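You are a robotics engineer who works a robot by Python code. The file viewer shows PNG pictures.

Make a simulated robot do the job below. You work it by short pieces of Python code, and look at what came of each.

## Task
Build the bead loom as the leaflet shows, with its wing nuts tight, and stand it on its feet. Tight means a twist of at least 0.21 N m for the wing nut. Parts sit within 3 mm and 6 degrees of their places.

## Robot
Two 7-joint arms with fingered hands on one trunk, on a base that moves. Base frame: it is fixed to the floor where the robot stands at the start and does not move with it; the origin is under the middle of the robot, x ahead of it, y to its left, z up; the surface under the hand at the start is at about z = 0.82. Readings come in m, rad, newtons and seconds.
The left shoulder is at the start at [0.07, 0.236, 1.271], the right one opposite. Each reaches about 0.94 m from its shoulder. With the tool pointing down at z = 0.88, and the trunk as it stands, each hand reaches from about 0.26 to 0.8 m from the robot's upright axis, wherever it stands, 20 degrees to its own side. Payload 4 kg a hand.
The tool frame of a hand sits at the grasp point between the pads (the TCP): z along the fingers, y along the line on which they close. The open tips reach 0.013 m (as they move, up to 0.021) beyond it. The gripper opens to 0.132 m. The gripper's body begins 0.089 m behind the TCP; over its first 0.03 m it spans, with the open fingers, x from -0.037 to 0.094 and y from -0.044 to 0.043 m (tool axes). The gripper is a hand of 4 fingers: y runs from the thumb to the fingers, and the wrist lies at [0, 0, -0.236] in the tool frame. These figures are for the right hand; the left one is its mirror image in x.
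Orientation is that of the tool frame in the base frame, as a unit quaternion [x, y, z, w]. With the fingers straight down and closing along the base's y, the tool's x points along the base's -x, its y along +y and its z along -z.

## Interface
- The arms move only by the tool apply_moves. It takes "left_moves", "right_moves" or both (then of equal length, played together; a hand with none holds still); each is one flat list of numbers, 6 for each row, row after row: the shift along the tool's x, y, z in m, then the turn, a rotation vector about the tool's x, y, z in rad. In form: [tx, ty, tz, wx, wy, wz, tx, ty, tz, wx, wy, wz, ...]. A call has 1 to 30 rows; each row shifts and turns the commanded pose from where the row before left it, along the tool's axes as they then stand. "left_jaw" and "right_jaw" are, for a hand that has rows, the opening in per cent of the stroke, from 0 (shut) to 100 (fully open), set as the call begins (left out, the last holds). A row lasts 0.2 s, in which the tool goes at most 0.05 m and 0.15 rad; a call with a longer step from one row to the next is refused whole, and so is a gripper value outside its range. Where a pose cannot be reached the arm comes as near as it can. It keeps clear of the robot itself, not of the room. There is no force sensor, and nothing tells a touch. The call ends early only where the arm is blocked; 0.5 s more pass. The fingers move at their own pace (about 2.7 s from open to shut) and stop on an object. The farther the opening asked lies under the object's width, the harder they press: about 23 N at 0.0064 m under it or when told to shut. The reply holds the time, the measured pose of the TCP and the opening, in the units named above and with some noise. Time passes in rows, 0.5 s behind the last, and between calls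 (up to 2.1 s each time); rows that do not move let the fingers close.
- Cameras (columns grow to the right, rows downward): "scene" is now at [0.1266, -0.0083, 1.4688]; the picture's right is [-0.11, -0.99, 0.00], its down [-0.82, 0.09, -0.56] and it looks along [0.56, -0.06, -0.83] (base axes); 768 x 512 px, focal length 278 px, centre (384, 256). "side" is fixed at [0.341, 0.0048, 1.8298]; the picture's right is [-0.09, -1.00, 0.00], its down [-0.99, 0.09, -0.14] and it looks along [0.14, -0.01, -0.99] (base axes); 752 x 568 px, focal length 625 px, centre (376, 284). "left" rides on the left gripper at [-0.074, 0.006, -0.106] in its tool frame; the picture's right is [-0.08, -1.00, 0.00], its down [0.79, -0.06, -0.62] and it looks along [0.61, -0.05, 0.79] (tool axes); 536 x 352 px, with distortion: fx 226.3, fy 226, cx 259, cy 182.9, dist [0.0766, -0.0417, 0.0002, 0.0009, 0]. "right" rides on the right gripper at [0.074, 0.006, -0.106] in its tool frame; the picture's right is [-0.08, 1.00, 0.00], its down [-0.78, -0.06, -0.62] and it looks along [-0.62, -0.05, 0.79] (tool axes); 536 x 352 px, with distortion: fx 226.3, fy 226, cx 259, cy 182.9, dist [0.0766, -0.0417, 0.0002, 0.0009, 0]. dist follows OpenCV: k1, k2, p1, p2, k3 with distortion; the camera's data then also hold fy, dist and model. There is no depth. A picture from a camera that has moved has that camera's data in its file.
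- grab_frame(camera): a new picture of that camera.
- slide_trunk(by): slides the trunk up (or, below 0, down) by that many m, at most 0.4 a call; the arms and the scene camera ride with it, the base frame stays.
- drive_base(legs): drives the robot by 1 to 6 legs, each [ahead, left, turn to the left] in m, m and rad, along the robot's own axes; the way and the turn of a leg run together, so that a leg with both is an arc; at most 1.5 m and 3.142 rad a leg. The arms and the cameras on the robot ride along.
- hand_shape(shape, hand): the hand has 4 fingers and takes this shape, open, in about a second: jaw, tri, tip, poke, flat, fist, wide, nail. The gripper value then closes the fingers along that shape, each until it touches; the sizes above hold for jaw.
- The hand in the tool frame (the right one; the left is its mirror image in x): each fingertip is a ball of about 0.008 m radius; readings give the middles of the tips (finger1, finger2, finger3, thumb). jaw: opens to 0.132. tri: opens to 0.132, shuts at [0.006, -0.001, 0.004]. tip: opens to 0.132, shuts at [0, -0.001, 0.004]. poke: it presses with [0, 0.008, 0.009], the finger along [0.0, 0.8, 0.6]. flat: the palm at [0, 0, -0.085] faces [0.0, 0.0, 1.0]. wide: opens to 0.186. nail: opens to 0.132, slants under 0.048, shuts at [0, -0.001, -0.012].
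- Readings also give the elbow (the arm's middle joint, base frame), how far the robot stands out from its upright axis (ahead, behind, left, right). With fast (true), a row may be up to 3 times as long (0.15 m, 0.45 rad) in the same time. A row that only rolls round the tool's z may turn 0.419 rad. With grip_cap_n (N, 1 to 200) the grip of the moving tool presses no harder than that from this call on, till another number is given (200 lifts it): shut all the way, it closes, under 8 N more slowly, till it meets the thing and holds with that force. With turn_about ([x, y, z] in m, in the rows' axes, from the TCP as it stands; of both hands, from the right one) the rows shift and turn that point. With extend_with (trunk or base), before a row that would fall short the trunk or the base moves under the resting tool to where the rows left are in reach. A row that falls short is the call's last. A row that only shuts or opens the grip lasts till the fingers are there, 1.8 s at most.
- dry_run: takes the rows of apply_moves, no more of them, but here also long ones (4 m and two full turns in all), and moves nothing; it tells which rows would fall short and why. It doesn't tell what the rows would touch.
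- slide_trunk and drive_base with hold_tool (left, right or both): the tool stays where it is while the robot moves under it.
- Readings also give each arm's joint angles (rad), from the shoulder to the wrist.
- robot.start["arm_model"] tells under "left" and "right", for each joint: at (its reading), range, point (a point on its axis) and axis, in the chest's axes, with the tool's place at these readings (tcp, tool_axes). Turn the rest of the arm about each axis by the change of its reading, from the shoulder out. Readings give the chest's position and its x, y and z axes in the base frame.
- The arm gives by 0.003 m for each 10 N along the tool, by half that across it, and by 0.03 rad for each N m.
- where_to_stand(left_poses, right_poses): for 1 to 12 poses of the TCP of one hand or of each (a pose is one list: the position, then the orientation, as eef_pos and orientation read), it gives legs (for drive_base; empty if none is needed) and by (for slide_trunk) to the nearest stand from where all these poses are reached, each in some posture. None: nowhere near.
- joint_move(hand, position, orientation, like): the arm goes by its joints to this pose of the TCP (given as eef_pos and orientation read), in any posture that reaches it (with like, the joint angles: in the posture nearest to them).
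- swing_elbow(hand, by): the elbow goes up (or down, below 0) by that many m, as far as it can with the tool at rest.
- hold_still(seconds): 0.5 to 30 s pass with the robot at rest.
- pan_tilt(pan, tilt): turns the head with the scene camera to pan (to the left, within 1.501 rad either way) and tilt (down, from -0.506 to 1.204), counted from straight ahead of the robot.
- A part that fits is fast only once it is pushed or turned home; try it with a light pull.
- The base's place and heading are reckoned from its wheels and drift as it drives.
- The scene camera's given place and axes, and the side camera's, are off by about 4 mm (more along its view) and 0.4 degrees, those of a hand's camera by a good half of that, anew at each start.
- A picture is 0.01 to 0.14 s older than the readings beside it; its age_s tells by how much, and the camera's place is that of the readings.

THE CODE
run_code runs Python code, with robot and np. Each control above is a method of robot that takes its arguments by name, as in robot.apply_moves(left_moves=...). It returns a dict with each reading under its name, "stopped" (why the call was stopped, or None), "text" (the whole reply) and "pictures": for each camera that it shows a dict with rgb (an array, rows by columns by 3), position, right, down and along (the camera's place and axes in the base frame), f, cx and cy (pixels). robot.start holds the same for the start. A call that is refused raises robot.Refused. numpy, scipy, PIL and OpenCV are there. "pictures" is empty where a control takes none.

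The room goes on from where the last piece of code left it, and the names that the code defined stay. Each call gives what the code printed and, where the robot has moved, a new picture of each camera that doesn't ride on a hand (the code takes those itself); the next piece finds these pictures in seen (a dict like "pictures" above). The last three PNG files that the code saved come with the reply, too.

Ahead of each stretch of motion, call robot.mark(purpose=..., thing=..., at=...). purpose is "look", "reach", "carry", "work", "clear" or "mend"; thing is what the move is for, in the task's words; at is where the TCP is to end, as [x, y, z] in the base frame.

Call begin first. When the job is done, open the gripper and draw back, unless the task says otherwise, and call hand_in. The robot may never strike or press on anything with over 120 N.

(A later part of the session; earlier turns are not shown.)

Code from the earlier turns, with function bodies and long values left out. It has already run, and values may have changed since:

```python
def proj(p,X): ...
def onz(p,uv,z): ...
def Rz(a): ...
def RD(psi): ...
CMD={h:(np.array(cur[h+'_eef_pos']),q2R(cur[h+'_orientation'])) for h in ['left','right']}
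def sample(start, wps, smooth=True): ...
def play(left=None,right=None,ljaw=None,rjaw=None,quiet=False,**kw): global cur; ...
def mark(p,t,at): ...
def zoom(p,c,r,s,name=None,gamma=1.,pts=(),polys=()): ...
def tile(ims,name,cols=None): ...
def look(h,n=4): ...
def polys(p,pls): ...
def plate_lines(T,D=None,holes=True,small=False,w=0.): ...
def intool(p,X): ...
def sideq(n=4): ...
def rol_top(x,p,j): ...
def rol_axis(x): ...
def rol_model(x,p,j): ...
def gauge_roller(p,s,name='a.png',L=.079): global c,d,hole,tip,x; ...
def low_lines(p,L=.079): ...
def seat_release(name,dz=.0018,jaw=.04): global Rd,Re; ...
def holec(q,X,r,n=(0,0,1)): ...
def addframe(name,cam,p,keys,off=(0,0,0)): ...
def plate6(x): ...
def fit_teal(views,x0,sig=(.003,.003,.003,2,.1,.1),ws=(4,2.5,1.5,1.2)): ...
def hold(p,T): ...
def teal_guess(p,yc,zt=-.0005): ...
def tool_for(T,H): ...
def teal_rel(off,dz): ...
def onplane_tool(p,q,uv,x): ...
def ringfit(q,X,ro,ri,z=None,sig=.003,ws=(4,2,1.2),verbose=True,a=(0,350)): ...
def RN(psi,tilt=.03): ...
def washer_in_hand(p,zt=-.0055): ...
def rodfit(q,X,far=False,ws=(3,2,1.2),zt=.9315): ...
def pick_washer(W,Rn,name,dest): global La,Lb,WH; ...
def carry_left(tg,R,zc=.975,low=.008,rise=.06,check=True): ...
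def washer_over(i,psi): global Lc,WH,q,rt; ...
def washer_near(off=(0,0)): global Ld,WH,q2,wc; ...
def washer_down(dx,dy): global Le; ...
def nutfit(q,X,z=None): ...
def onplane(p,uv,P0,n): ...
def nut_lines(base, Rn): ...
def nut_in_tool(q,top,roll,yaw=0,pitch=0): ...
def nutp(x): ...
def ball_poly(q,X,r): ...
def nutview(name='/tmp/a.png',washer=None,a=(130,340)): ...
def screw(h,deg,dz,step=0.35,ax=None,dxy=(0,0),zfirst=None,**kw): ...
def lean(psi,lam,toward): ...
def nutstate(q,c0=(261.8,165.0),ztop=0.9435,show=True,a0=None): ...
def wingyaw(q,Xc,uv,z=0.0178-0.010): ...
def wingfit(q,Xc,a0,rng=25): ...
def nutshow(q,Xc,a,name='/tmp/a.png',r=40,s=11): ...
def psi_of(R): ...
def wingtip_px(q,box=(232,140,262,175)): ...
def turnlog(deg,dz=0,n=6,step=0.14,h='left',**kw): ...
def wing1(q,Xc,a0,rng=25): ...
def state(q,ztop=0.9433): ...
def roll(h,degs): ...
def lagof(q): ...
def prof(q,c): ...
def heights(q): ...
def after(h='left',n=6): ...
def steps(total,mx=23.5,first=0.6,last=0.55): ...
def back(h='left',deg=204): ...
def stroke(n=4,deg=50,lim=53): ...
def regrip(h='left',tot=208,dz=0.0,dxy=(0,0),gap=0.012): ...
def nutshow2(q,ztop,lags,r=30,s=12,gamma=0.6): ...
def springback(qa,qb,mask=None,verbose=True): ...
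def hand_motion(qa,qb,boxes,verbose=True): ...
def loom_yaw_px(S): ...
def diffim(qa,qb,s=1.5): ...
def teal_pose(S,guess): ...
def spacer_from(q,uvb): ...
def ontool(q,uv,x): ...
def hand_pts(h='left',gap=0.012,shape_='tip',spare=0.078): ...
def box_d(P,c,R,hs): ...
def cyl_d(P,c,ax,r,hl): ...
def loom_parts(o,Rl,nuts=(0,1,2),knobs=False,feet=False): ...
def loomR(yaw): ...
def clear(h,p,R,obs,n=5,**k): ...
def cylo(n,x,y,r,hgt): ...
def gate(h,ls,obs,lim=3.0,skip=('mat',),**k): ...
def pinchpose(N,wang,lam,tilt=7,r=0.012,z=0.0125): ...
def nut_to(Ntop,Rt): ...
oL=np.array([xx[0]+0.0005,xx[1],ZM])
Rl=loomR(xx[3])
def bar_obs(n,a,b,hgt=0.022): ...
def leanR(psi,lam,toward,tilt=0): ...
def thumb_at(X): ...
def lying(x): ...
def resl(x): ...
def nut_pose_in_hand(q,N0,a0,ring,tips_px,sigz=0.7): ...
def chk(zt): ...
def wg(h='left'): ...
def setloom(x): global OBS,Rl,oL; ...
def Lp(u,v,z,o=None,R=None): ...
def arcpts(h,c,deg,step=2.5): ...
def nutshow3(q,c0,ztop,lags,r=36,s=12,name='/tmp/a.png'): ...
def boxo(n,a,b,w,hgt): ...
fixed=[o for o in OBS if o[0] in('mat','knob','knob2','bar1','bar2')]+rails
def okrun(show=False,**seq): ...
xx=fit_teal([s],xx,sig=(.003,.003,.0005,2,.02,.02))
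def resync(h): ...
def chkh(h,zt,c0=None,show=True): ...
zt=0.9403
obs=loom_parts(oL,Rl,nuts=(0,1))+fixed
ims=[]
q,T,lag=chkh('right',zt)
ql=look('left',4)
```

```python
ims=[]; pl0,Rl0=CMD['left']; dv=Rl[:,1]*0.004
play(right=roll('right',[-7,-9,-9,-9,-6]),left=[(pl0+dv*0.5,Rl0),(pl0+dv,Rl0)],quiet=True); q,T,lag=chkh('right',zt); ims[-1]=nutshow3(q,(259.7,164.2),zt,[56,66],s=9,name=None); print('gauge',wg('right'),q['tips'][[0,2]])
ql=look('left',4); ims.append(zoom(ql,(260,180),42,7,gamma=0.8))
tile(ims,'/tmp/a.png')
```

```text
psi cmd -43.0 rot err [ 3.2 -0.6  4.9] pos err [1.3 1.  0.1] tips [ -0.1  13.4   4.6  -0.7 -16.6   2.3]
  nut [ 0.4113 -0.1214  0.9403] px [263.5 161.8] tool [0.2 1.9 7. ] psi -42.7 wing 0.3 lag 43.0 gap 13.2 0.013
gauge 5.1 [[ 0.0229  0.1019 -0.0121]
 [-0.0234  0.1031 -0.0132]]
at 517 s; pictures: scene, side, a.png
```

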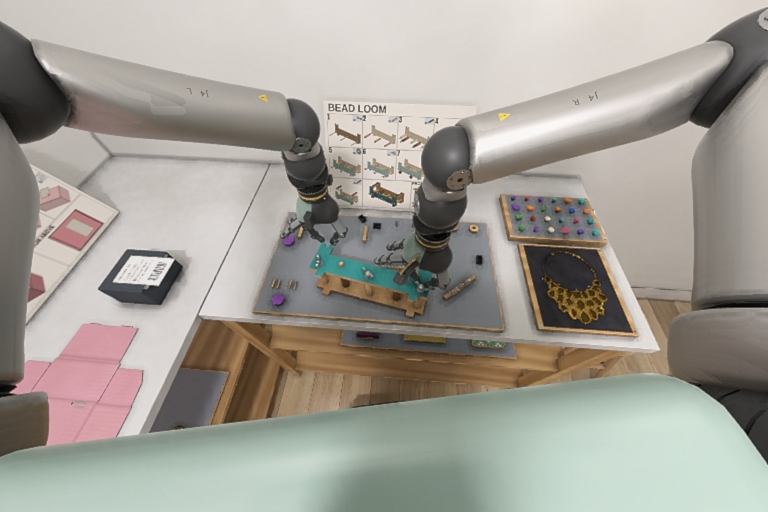

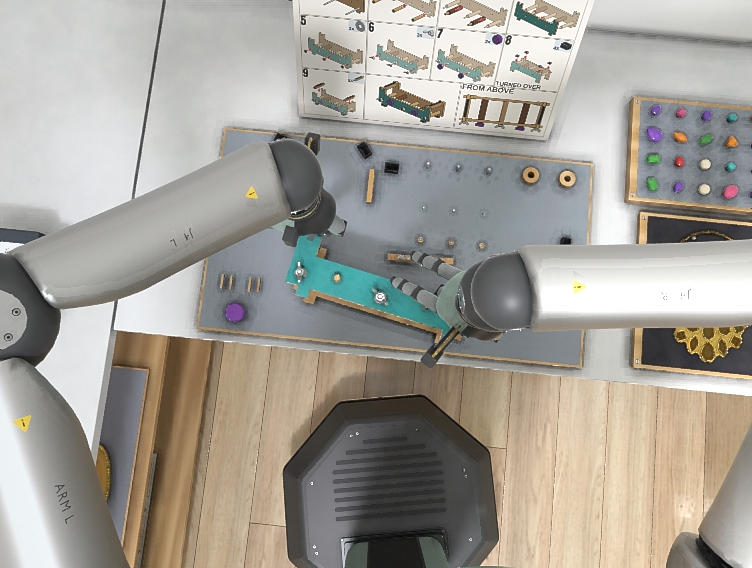

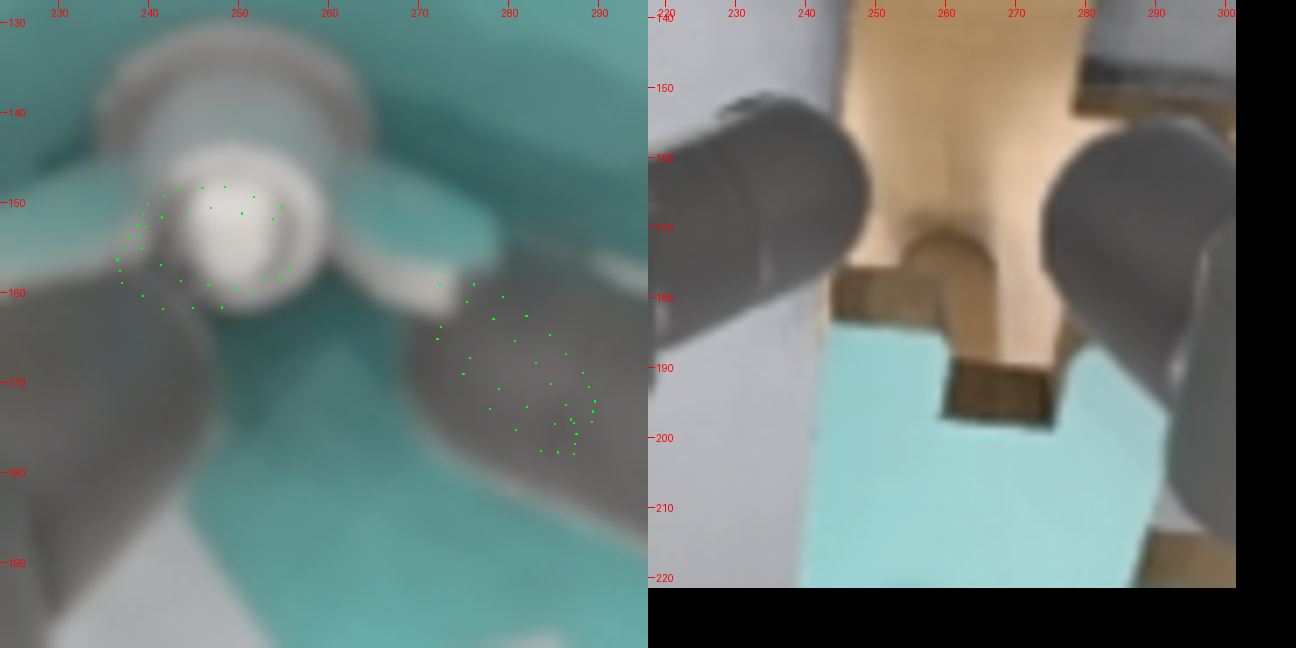

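```python
mark('mend','wing nut on the right rod: take a new bite',CMD['right'][0])
p0,R0=CMD['right']; Xn=onz(q,(250.5,152.5),zt); Tn=intool(q,Xn); print(Xn,Tn)
play(right=[(p0,R0),(p0+[0,0,0.001],R0),(p0+[0,0,0.004],R0)],rjaw=0.05,quiet=True)
q=after('right',5); ql=look('left',4); s=sideq()
Xc,T,c=nutstate(q,(250.5,150),zt); a=wingfit(q,Xc,43,25); print('wing',a)
LRn=np.array([0.4905,0.1045]); yw=np.degrees(np.arctan2(*(LRn-Xc[:2])[::-1]))-90; print(yw)
xx=fit_teal([s,ql,q],np.r_[(LRn+Xc[:2])/2,0.9305,yw,0,0],sig=(.003,.003,.0005,2,.02,.02)); setloom(xx)
tile([nutshow(q,Xc,a,None,s=8),zoom(ql,(260,190),64,5,gamma=0.8,polys=polys(ql,plate_lines(plate6(xx),small=True))),zoom(s,(380,290),110,3,polys=polys(s,plate_lines(plate6(xx),small=True)))],'/tmp/a.png')
```

```text
[ 0.4015 -0.1218  0.9403] [ 0.0071 -0.0052  0.007 ]
  psi cmd -43.0 rot err [ 3.5 -0.3  8.8] pos err [1.  0.8 0.2] tips [  0.2  33.    6.4  -0.3 -35.1   3.7]
ring px [249.55 149.37] r 10.31 world [ 0.401  -0.1228  0.9403] tool mm [ 6.84 -5.85 11.17] | hand rot err mrad [ 3.5 -0.3  8.8] pos err [1.  0.8 0.2] tips [  0.2  33.    6.4  -0.3 -35.1   3.7]
wing 43.5
-21.502246687103735
efit [  0.4461  -0.0089   0.9309 -22.2498   0.0185  -0.0021] sd [ 0.04  0.04  0.05 22.53  1.44  0.51] rms px 0.40
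at 519 s; pictures: scene, side, a.png
```

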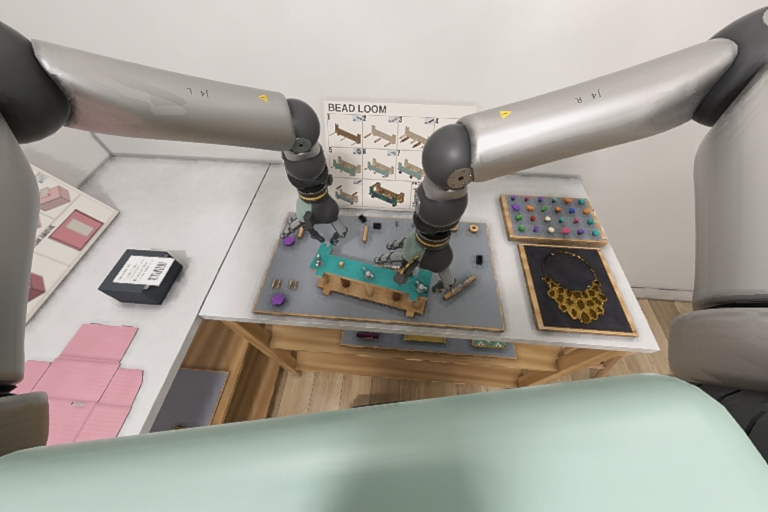

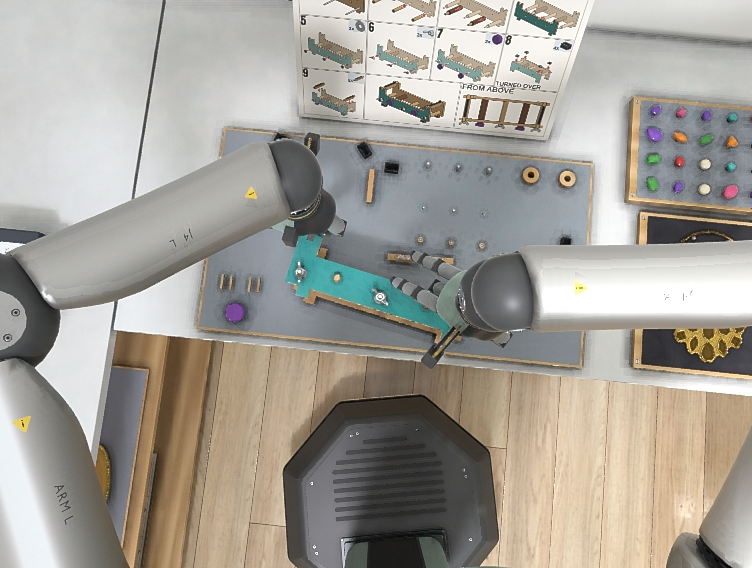

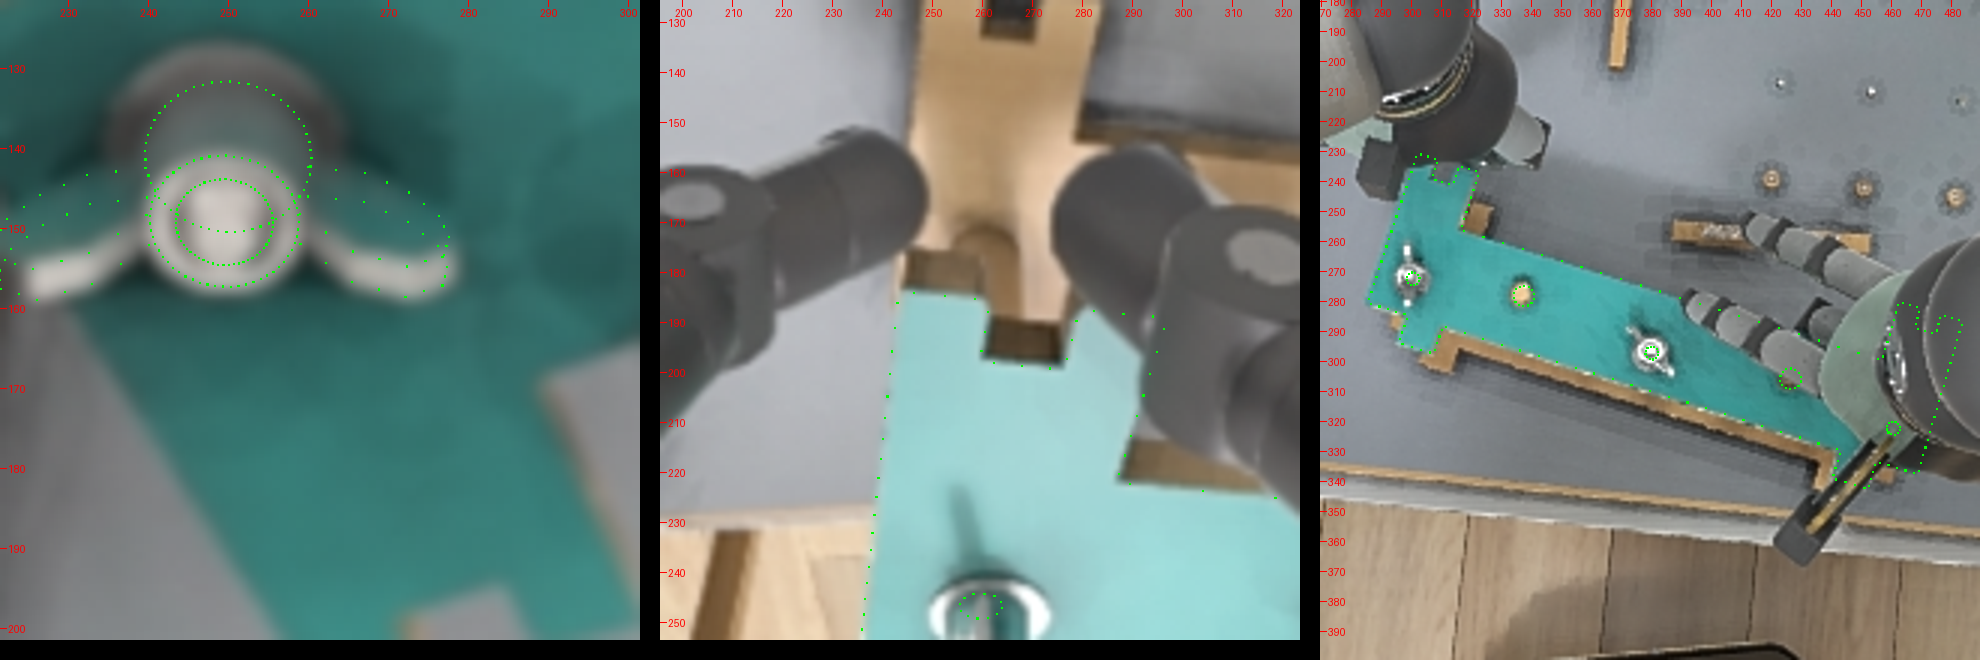

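```python
obs=loom_parts(oL,Rl,nuts=(0,1,2))+fixed
pl0,Rl0=CMD['left']; pl1=pl0-Rl[:,1]*0.0028+Rl[:,0]*0.0035
lsL=[(pl0*0.5+pl1*0.5,Rz(-1.5)@Rl0),(pl1,Rz(-3)@Rl0)]
p0,R0=CMD['right']; Tt=T[:2]-np.array([-0.00095,-0.0003]); d=q['tool'][1]@np.r_[Tt,0]; d[2]=0; p1=p0+d
lsR=[(p0+d*0.6+[0,0,0.002],RD(-37)),(p1+[0,0,0.002],RD(-29))]
lsR+=[(p1+[0,0,0.002],RD(-29+s)) for s in np.cumsum(steps(209,first=0.7,last=0.7))]
print([clear('right',p,R,obs,1,gap=0.05,spare=0.102)[0][:2] for p,R in lsR]); assert okrun(right=lsR,left=lsL+[lsL[-1]]*(len(lsR)-2))
play(right=lsR,left=lsL,rjaw=0.046,quiet=True)
q=after('right',5); ql=look('left',4); Xc,T,c=nutstate(q,(259.5,158),zt); a=wingfit(q,Xc,224,25); print('wing',a)
tile([nutshow(q,Xc,a,None,s=8),zoom(ql,(260,180),42,7,gamma=0.8)],'/tmp/a.png')
```

```text
[(np.float64(6.9), 'nut1'), (np.float64(7.7), 'nut1'), (np.float64(7.1), 'nut1'), (np.float64(8.0), 'nut2'), (np.float64(8.4), 'nut2'), (np.float64(8.8), 'nut2'), (np.float64(9.2), 'nut2'), (np.float64(9.3), 'nut2'), (np.float64(9.0), 'nut2'), (np.float64(8.8), 'nut2'), (np.float64(8.8), 'nut2'), (np.float64(8.9), 'nut2')]
  psi cmd -180.0 rot err [ 0.1  2.7 10.5] pos err [1.1 0.1 0.4] tips [ -0.3  31.1   5.9  -0.3 -33.1   3.9]
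ring px [256.17 157.89] r 9.56 world [ 0.3998 -0.1201  0.9403] tool mm [-0.63 -2.58 13.36] | hand rot err mrad [ 0.1  2.7 10.5] pos err [1.1 0.1 0.4] tips [ -0.3  31.1   5.9  -0.3 -33.1   3.9]
wing 223.5
at 521 s; pictures: scene, side, a.png
```

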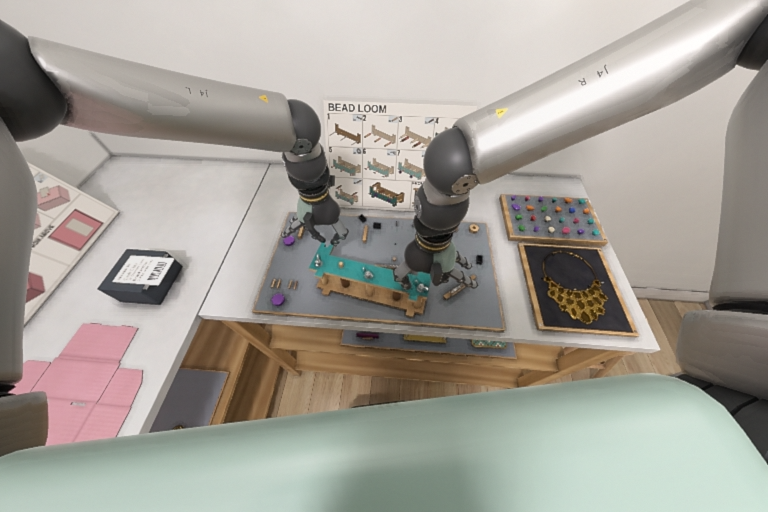

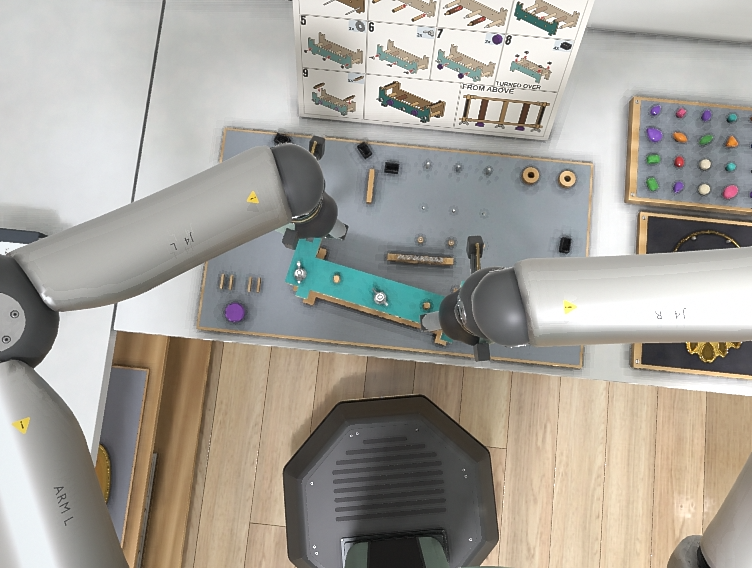

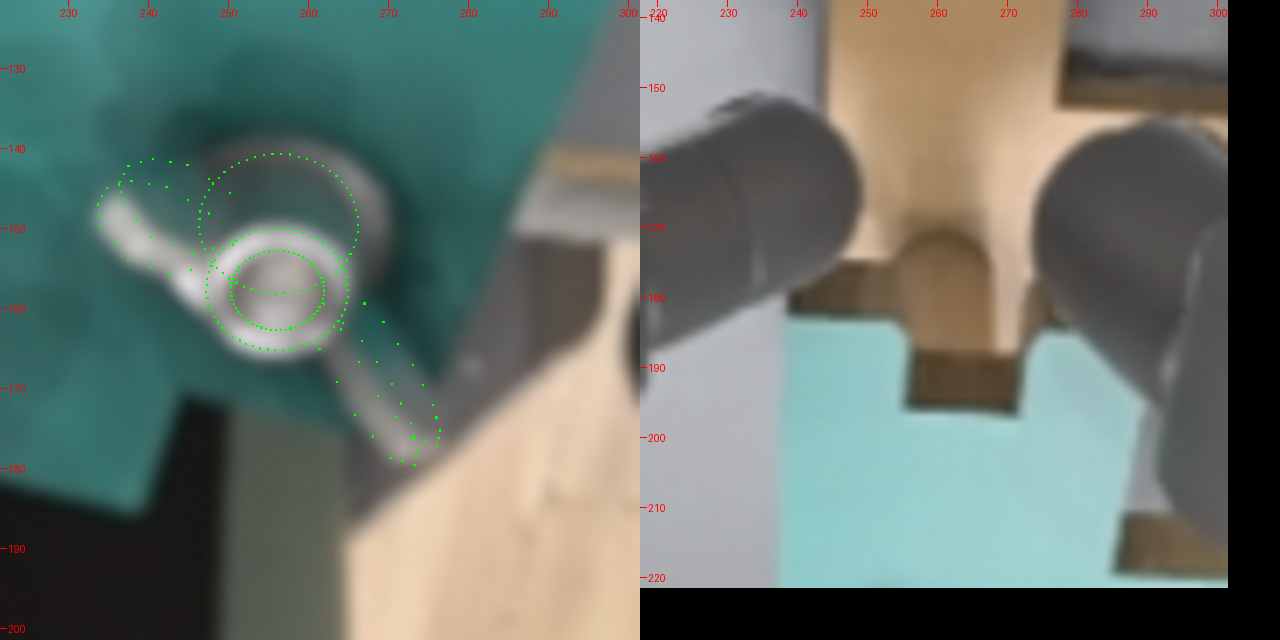

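```python
mark('work','wing nut on the right rod: tighten',CMD['right'][0])
d=q['tool'][1]@np.array([0.0003,-0.0021,0])
play(right=screw('right',10,0.9472-CMD['right'][0][2],0.09,dxy=d[:2]),rjaw=0.013,quiet=True)
ims=[]
play(right=roll('right',[-8,-10,-8,-6,-5]),quiet=True); q,T,lag=chkh('right',zt); ims[-1]=nutshow3(q,(259.7,164.2),zt,[56,66],s=9,name=None); print('gauge',wg('right'))
ql=look('left',4); ims.append(zoom(ql,(260,180),42,7,gamma=0.8))
tile(ims,'/tmp/a.png')
```

```text
psi cmd -207.0 rot err [ 0.9 -1.9  3.9] pos err [ 1.2 -0.4  0. ] tips [ -0.1  15.7   4.8   0.2 -15.8   4.3]
  nut [ 0.4005 -0.1199  0.9403] px [259.1 163.8] tool [-0.9 -0.8  6.9] psi -206.8 wing -148.3 lag 58.5 gap 14.7 0.0134
gauge 5.0
at 524 s; pictures: scene, side, a.png
```

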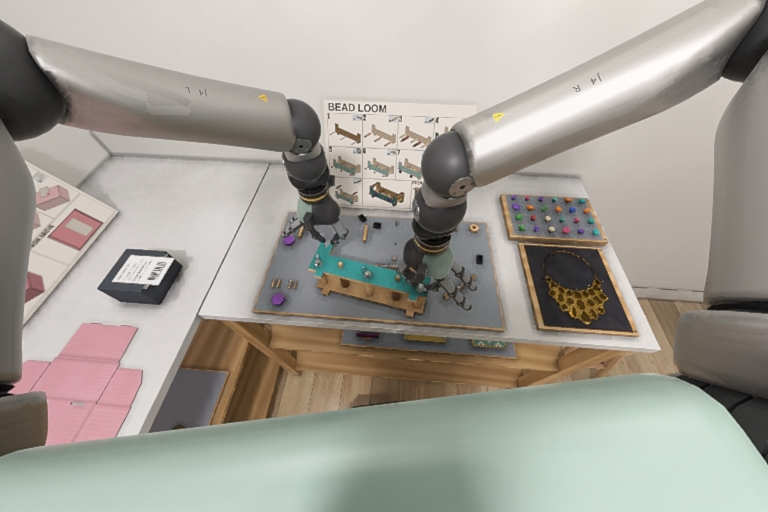

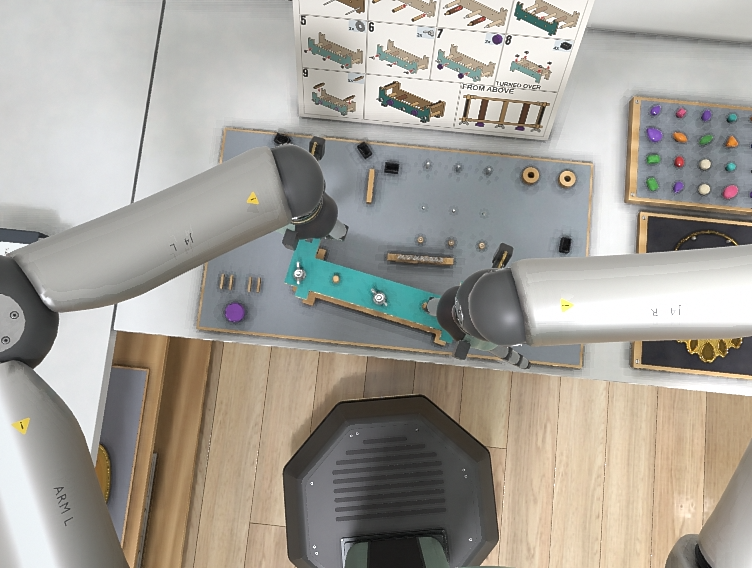

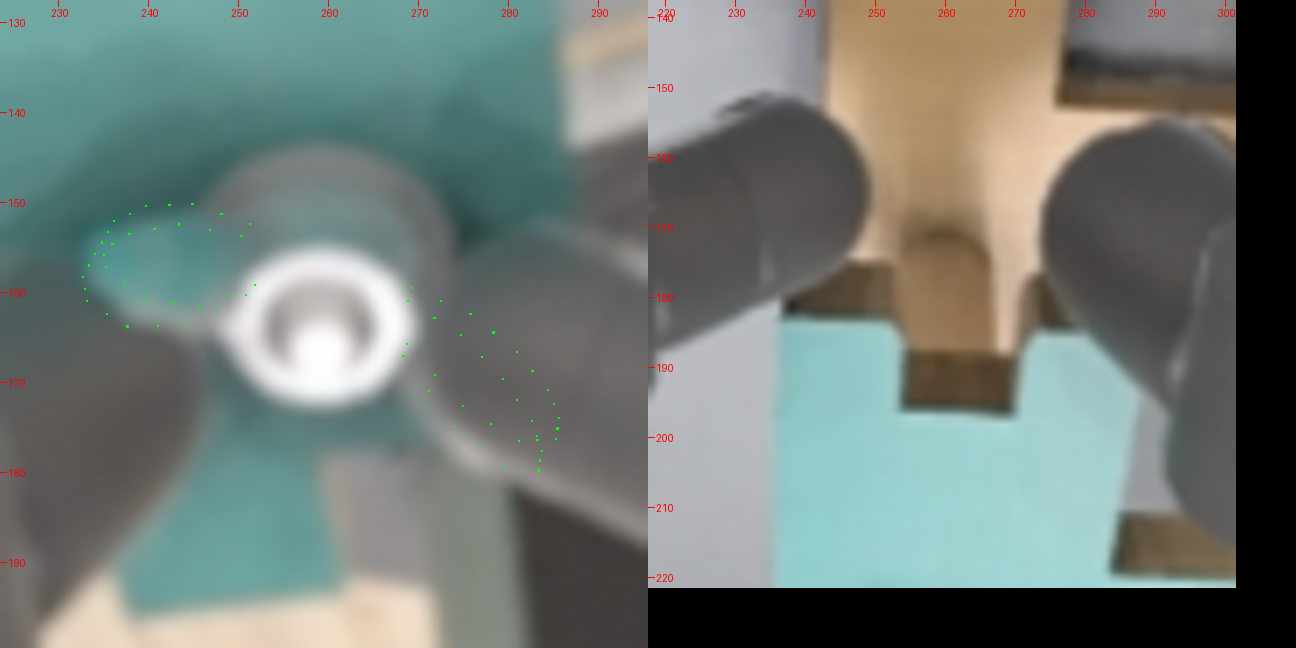

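```python
ims=[]
play(right=roll('right',[-4,-4,-4,-3]),quiet=True); q,T,lag=chkh('right',zt); ims[-1]=nutshow3(q,(259.7,164.2),zt,[56,66],s=9,name=None); print('gauge',wg('right'))
ql=look('left',4); ims.append(zoom(ql,(260,180),42,7,gamma=0.8))
tile(ims,'/tmp/a.png')
```

```text
psi cmd -222.0 rot err [1.6 1.6 8.1] pos err [ 0.7  0.2 -0.3] tips [ -0.5  15.1   5.7  -0.1 -16.7   3.4]
  nut [ 0.4006 -0.1195  0.9403] px [259.  163.5] tool [-0.5 -0.8  6.6] psi -221.5 wing -180.0 lag 41.5 gap 15.0 0.0129
gauge 7.3
at 525 s; pictures: scene, side, a.png
```

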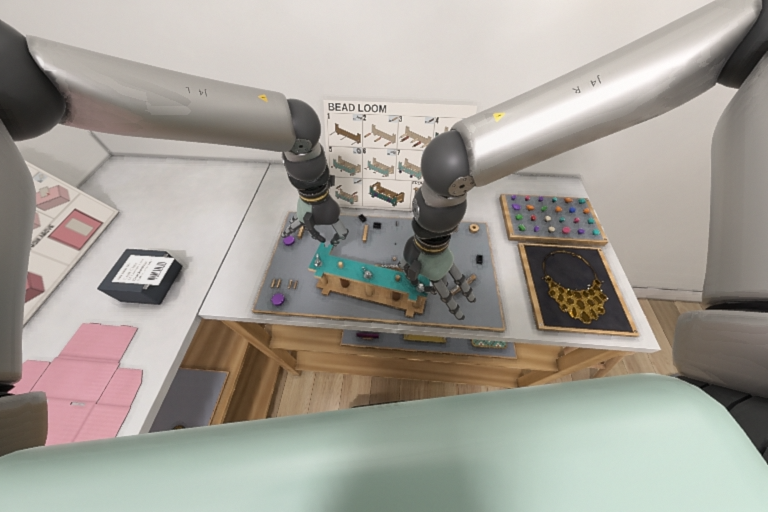

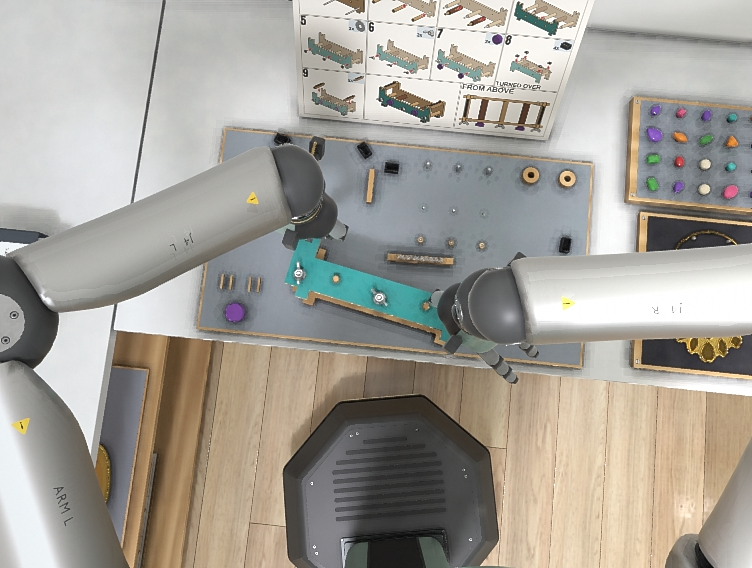

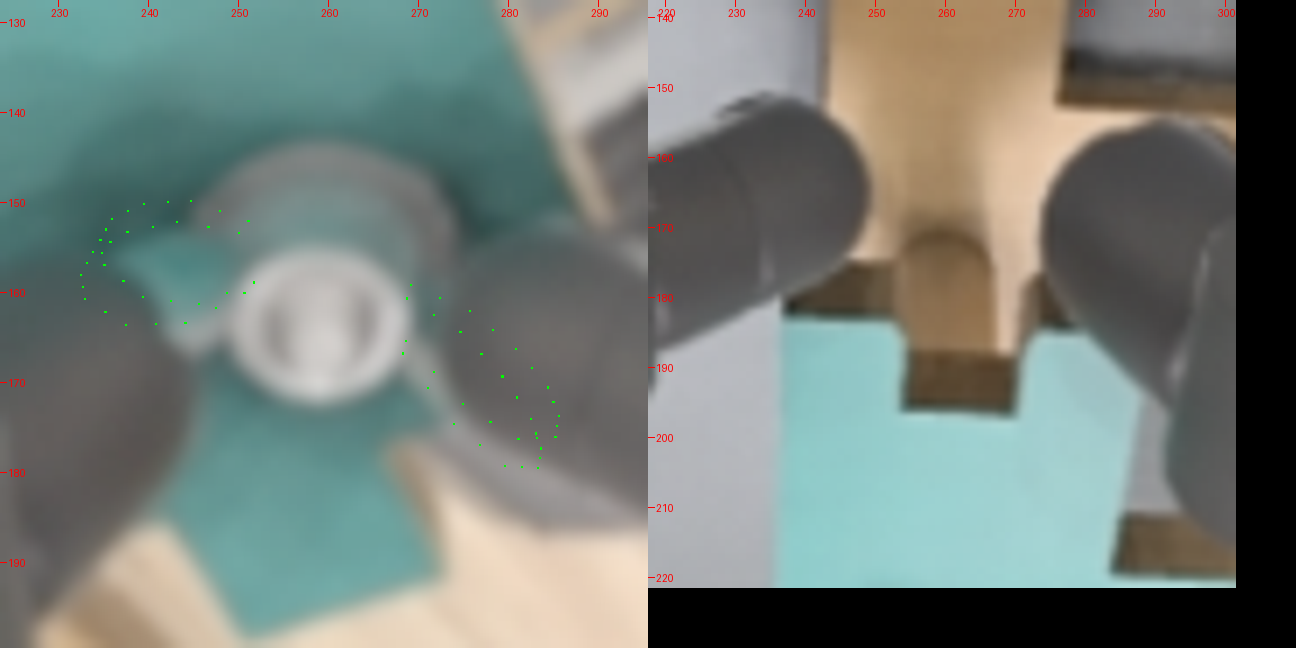

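```python
s=sideq(); xx=fit_teal([s,ql,q],xx,sig=(.003,.003,.0005,2,.02,.02)); setloom(xx); obs=loom_parts(oL,Rl,nuts=(0,1,2))+fixed
def handobs(h,p,R,**k):
    H=hand_pts(h,**k); P0=p+H[:,:3]@R.T
    return (h+' hand',lambda P:(np.linalg.norm(P[:,None]-P0[None],axis=2)-H[:,3]).min(1))
LH=handobs('left',*ql['tool'],gap=0.014,spare=0.1)
pM=np.r_[oL[:2],0.9475]
for ps in (200,188,170,150,130,110,95):
    print(ps,clear('right',pM,RD(ps),[LH],1,gap=0.044,spare=0.102),clear('right',pM,RD(ps),[o for o in obs if o[0] not in('nut1','rod1')],1,gap=0.044,spare=0.102))
p0,R0=CMD['right']; bR=np.array([0.001,0.0002,0])
lsR=[(p0,RD(145)),(p0,RD(153)),(p0+[0,0,0.004],RD(160))]+sample((p0+[0,0,0.004],RD(160)),[(p0+[0.003,0.008,0.027],RD(166),0.02),(pM-bR+[-0.004,-0.01,0.027],RD(184),0.04),(pM-bR+[0,0,0.008],RD(188),0.015)])
gate('right',lsR[3:],obs+[LH],2.5,gap=0.044,spare=0.102); print(okrun(True,right=lsR+[(pM-bR,RD(188))]+[(pM-bR,RD(a)) for a in (165,142,120,100)]))
```

```text
efit [  0.4457  -0.0069   0.9309 -21.6429  -0.0005  -0.0001] sd [ 0.04  0.03  0.05 20.25  1.6   0.52] rms px 0.37
200 [(np.float64(8.4), 'left hand', [90.0, -12.0, -115.0])] [(np.float64(3.8), 'teal', [-0.0, 30.0, 5.0])]
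188 [(np.float64(21.1), 'left hand', [90.0, -12.0, -115.0])] [(np.float64(3.8), 'teal', [-0.0, 30.0, 5.0])]
170 [(np.float64(33.9), 'left hand', [33.0, -40.0, -93.0])] [(np.float64(0.9), 'nut2', [-23.0, 102.0, -11.0])]
150 [(np.float64(32.2), 'left hand', [-0.0, -52.0, -54.0])] [(np.float64(1.4), 'nut2', [23.0, 102.0, -11.0])]
130 [(np.float64(28.1), 'left hand', [-0.0, -57.0, -47.0])] [(np.float64(3.8), 'teal', [-0.0, 30.0, 5.0])]
110 [(np.float64(26.8), 'left hand', [-0.0, -57.0, -47.0])] [(np.float64(4.0), 'teal', [-0.0, -32.0, 4.0])]
95 [(np.float64(33.4), 'left hand', [-33.0, -40.0, -93.0])] [(np.float64(4.0), 'teal', [-0.0, -32.0, 4.0])]
rows 8 worst (np.float64(4.2), 'nut2', [-0.0, 30.0, 5.0])
every row is in reach
right fingertips at the last pose, as now bent (base frame): [[0.348, -0.048, 0.959], [0.429, -0.01, 0.941], [0.342, -0.002, 0.957], [0.461, -0.004, 0.943]]
True
at 525 s; pictures: scene, side
```

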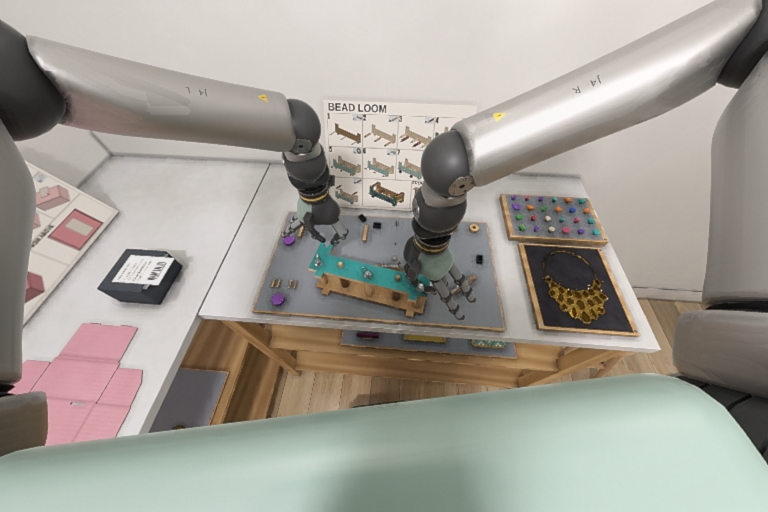

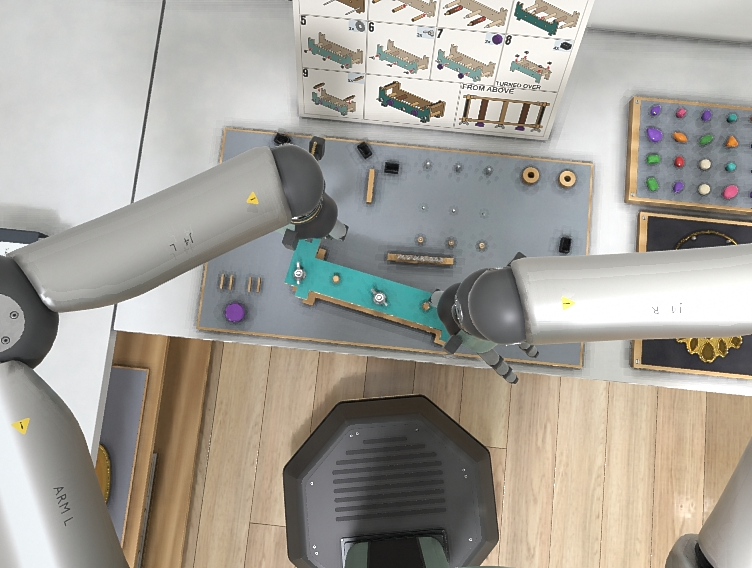

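```python
lsR=[(p0,RD(145)),(p0,RD(153)),(p0+[0,0,0.004],RD(160))]+sample((p0+[0,0,0.004],RD(160)),[(p0+[0.003,0.008,0.027],RD(166),0.02),(pM-bR+[-0.004,-0.01,0.027],RD(180),0.04),(pM-bR+[0,0,0.008],RD(183),0.015)])
gate('right',lsR[3:],obs+[LH],2.5,gap=0.044,spare=0.102); assert okrun(right=lsR)
mark('reach','middle wing nut',pM)
play(right=lsR,rjaw=0.044,quiet=True)
q=after('right',5); ql=look('left',4); Xc,T,c=nutstate(q,tuple(proj(q,np.r_[oL[:2],zt])),zt); a=wingfit(q,Xc,216,25); print('wing',a)
tile([nutshow(q,Xc,a,None,s=8),zoom(ql,(260,180),42,7,gamma=0.8)],'/tmp/a.png')
```

```text
rows 8 worst (np.float64(4.2), 'nut2', [-0.0, 30.0, 5.0])
  psi cmd -177.0 rot err [3.5 0.6 1.9] pos err [0.4 0.2 0.5] tips [ -0.6  29.9   5.   -0.2 -32.6   3.6]
ring px [259.64 155.42] r 9.68 world [ 0.4447 -0.0064  0.9403] tool mm [-0.36 -0.41 15.66] | hand rot err mrad [3.5 0.6 1.9] pos err [0.4 0.2 0.5] tips [ -0.6  29.9   5.   -0.2 -32.6   3.6]
wing 218.5
at 529 s; pictures: scene, side, a.png
```

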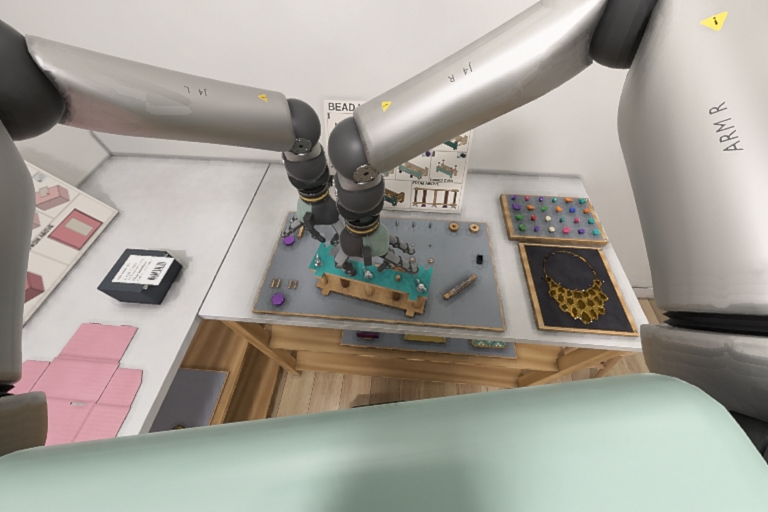

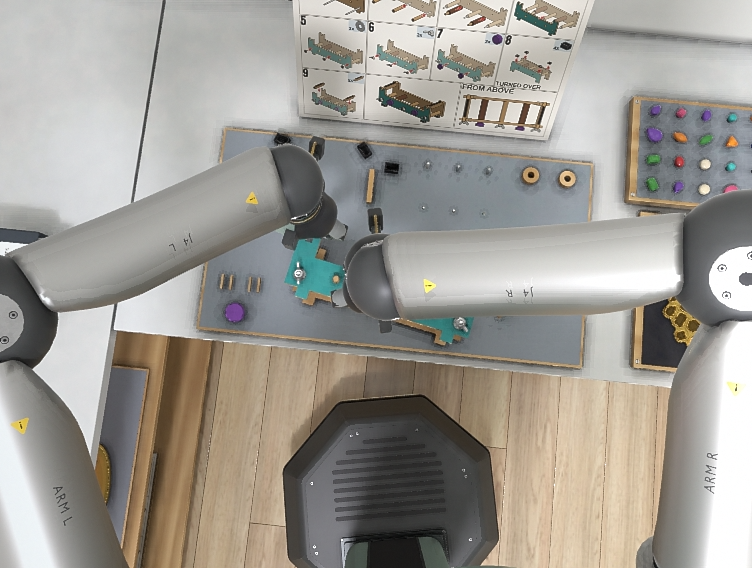

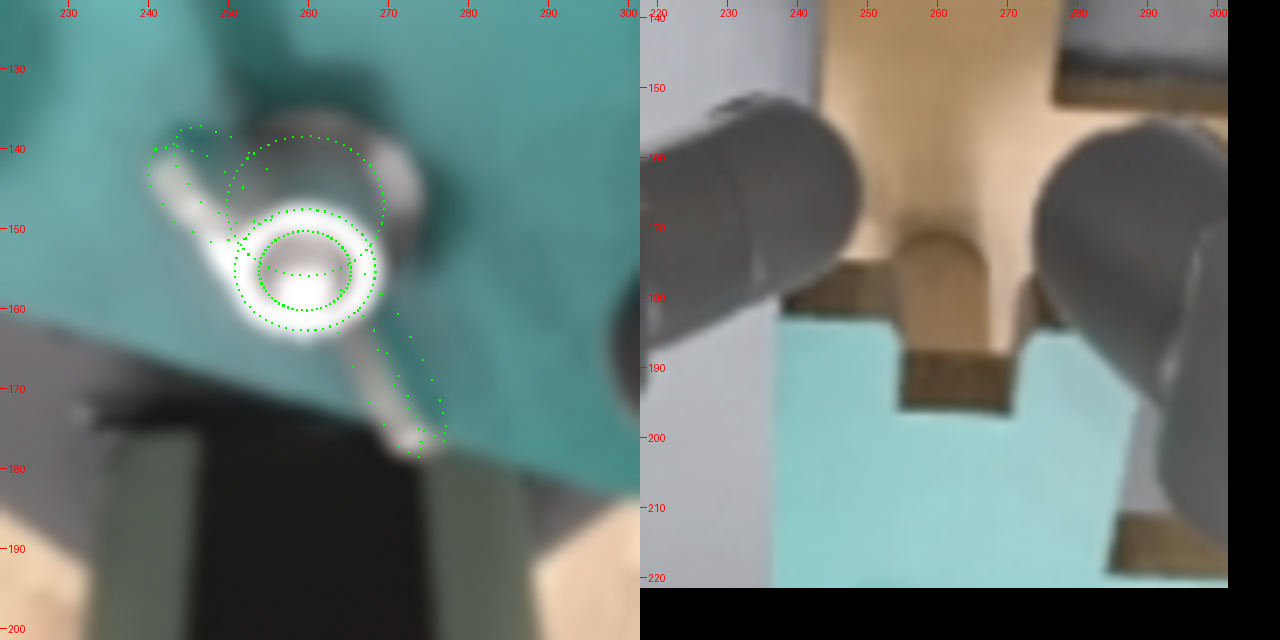

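```python
mark('work','middle wing nut: tighten',CMD['right'][0])
d=q['tool'][1]@np.array([0.0005,-0.0001,0]); p0,R0=CMD['right']; p1=np.r_[p0[:2]+d[:2],0.9474]
play(right=[(p0*0.4+p1*0.6,R0),(p1,R0)],rjaw=0.013,quiet=True)
ims=[]
play(right=roll('right',[-7,-9,-7,-6,-5]),quiet=True); q,T,lag=chkh('right',zt); ims[-1]=nutshow3(q,(259.7,164.2),zt,[56,66],s=9,name=None); print('gauge',wg('right'))
ql=look('left',4); ims.append(zoom(ql,(260,180),42,7,gamma=0.8))
tile(ims,'/tmp/a.png')
```

```text
psi cmd -211.0 rot err [ 3.9 -4.3 -1.3] pos err [0.7 0.1 0.2] tips [  0.   15.2   5.1   0.1 -16.    2.1]
  nut [ 0.4453 -0.0059  0.9403] px [259.5 163.6] tool [-1.  -0.5  7.3] psi -211.1 wing -175.1 lag 36.0 gap 14.4 0.0138
gauge -1.8
at 531 s; pictures: scene, side, a.png
```

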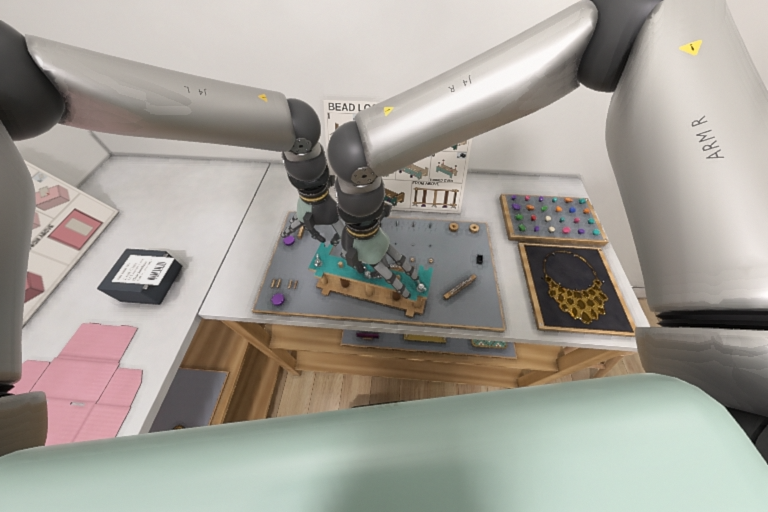

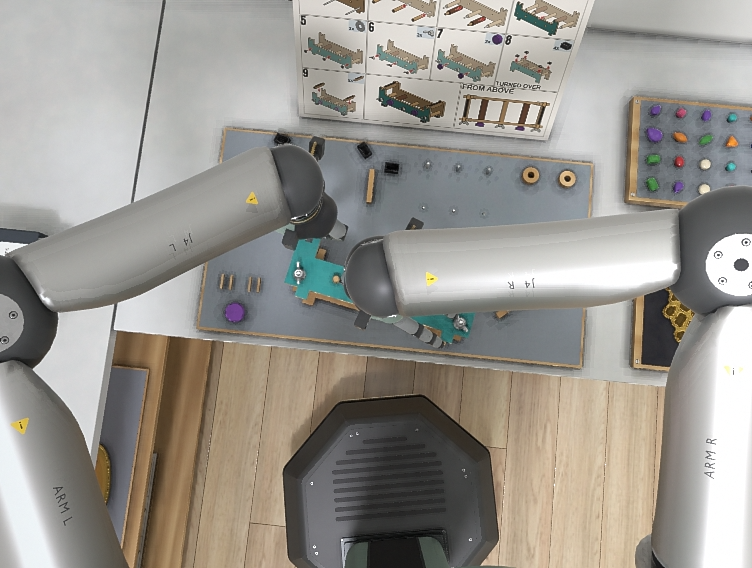

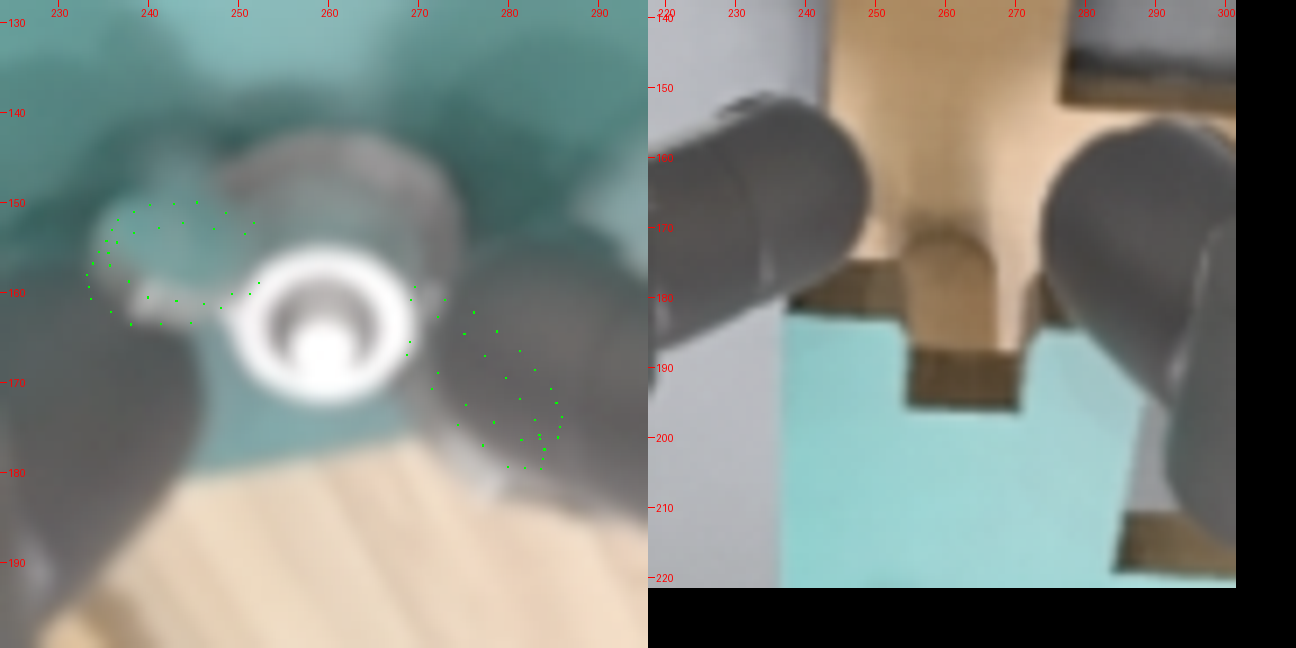

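```python
ims=[]
play(right=roll('right',[-4,-4,-4,-3]),quiet=True); q,T,lag=chkh('right',zt); ims[-1]=nutshow3(q,(259.7,164.2),zt,[56,66],s=9,name=None); print('gauge',wg('right'))
ql=look('left',4); ims.append(zoom(ql,(260,180),42,7,gamma=0.8))
tile(ims,'/tmp/a.png')
```

```text
psi cmd -226.0 rot err [-0.4 -2.7  5.2] pos err [0.3 0.1 0.4] tips [  0.   15.2   5.1   0.1 -16.    2.1]
  nut [ 0.4456 -0.0058  0.9403] px [259.1 163.2] tool [-0.8 -0.8  7.5] psi -225.7 wing -177.7 lag 48.0 gap 14.4 0.0137
gauge 6.2
at 532 s; pictures: scene, side, a.png
```

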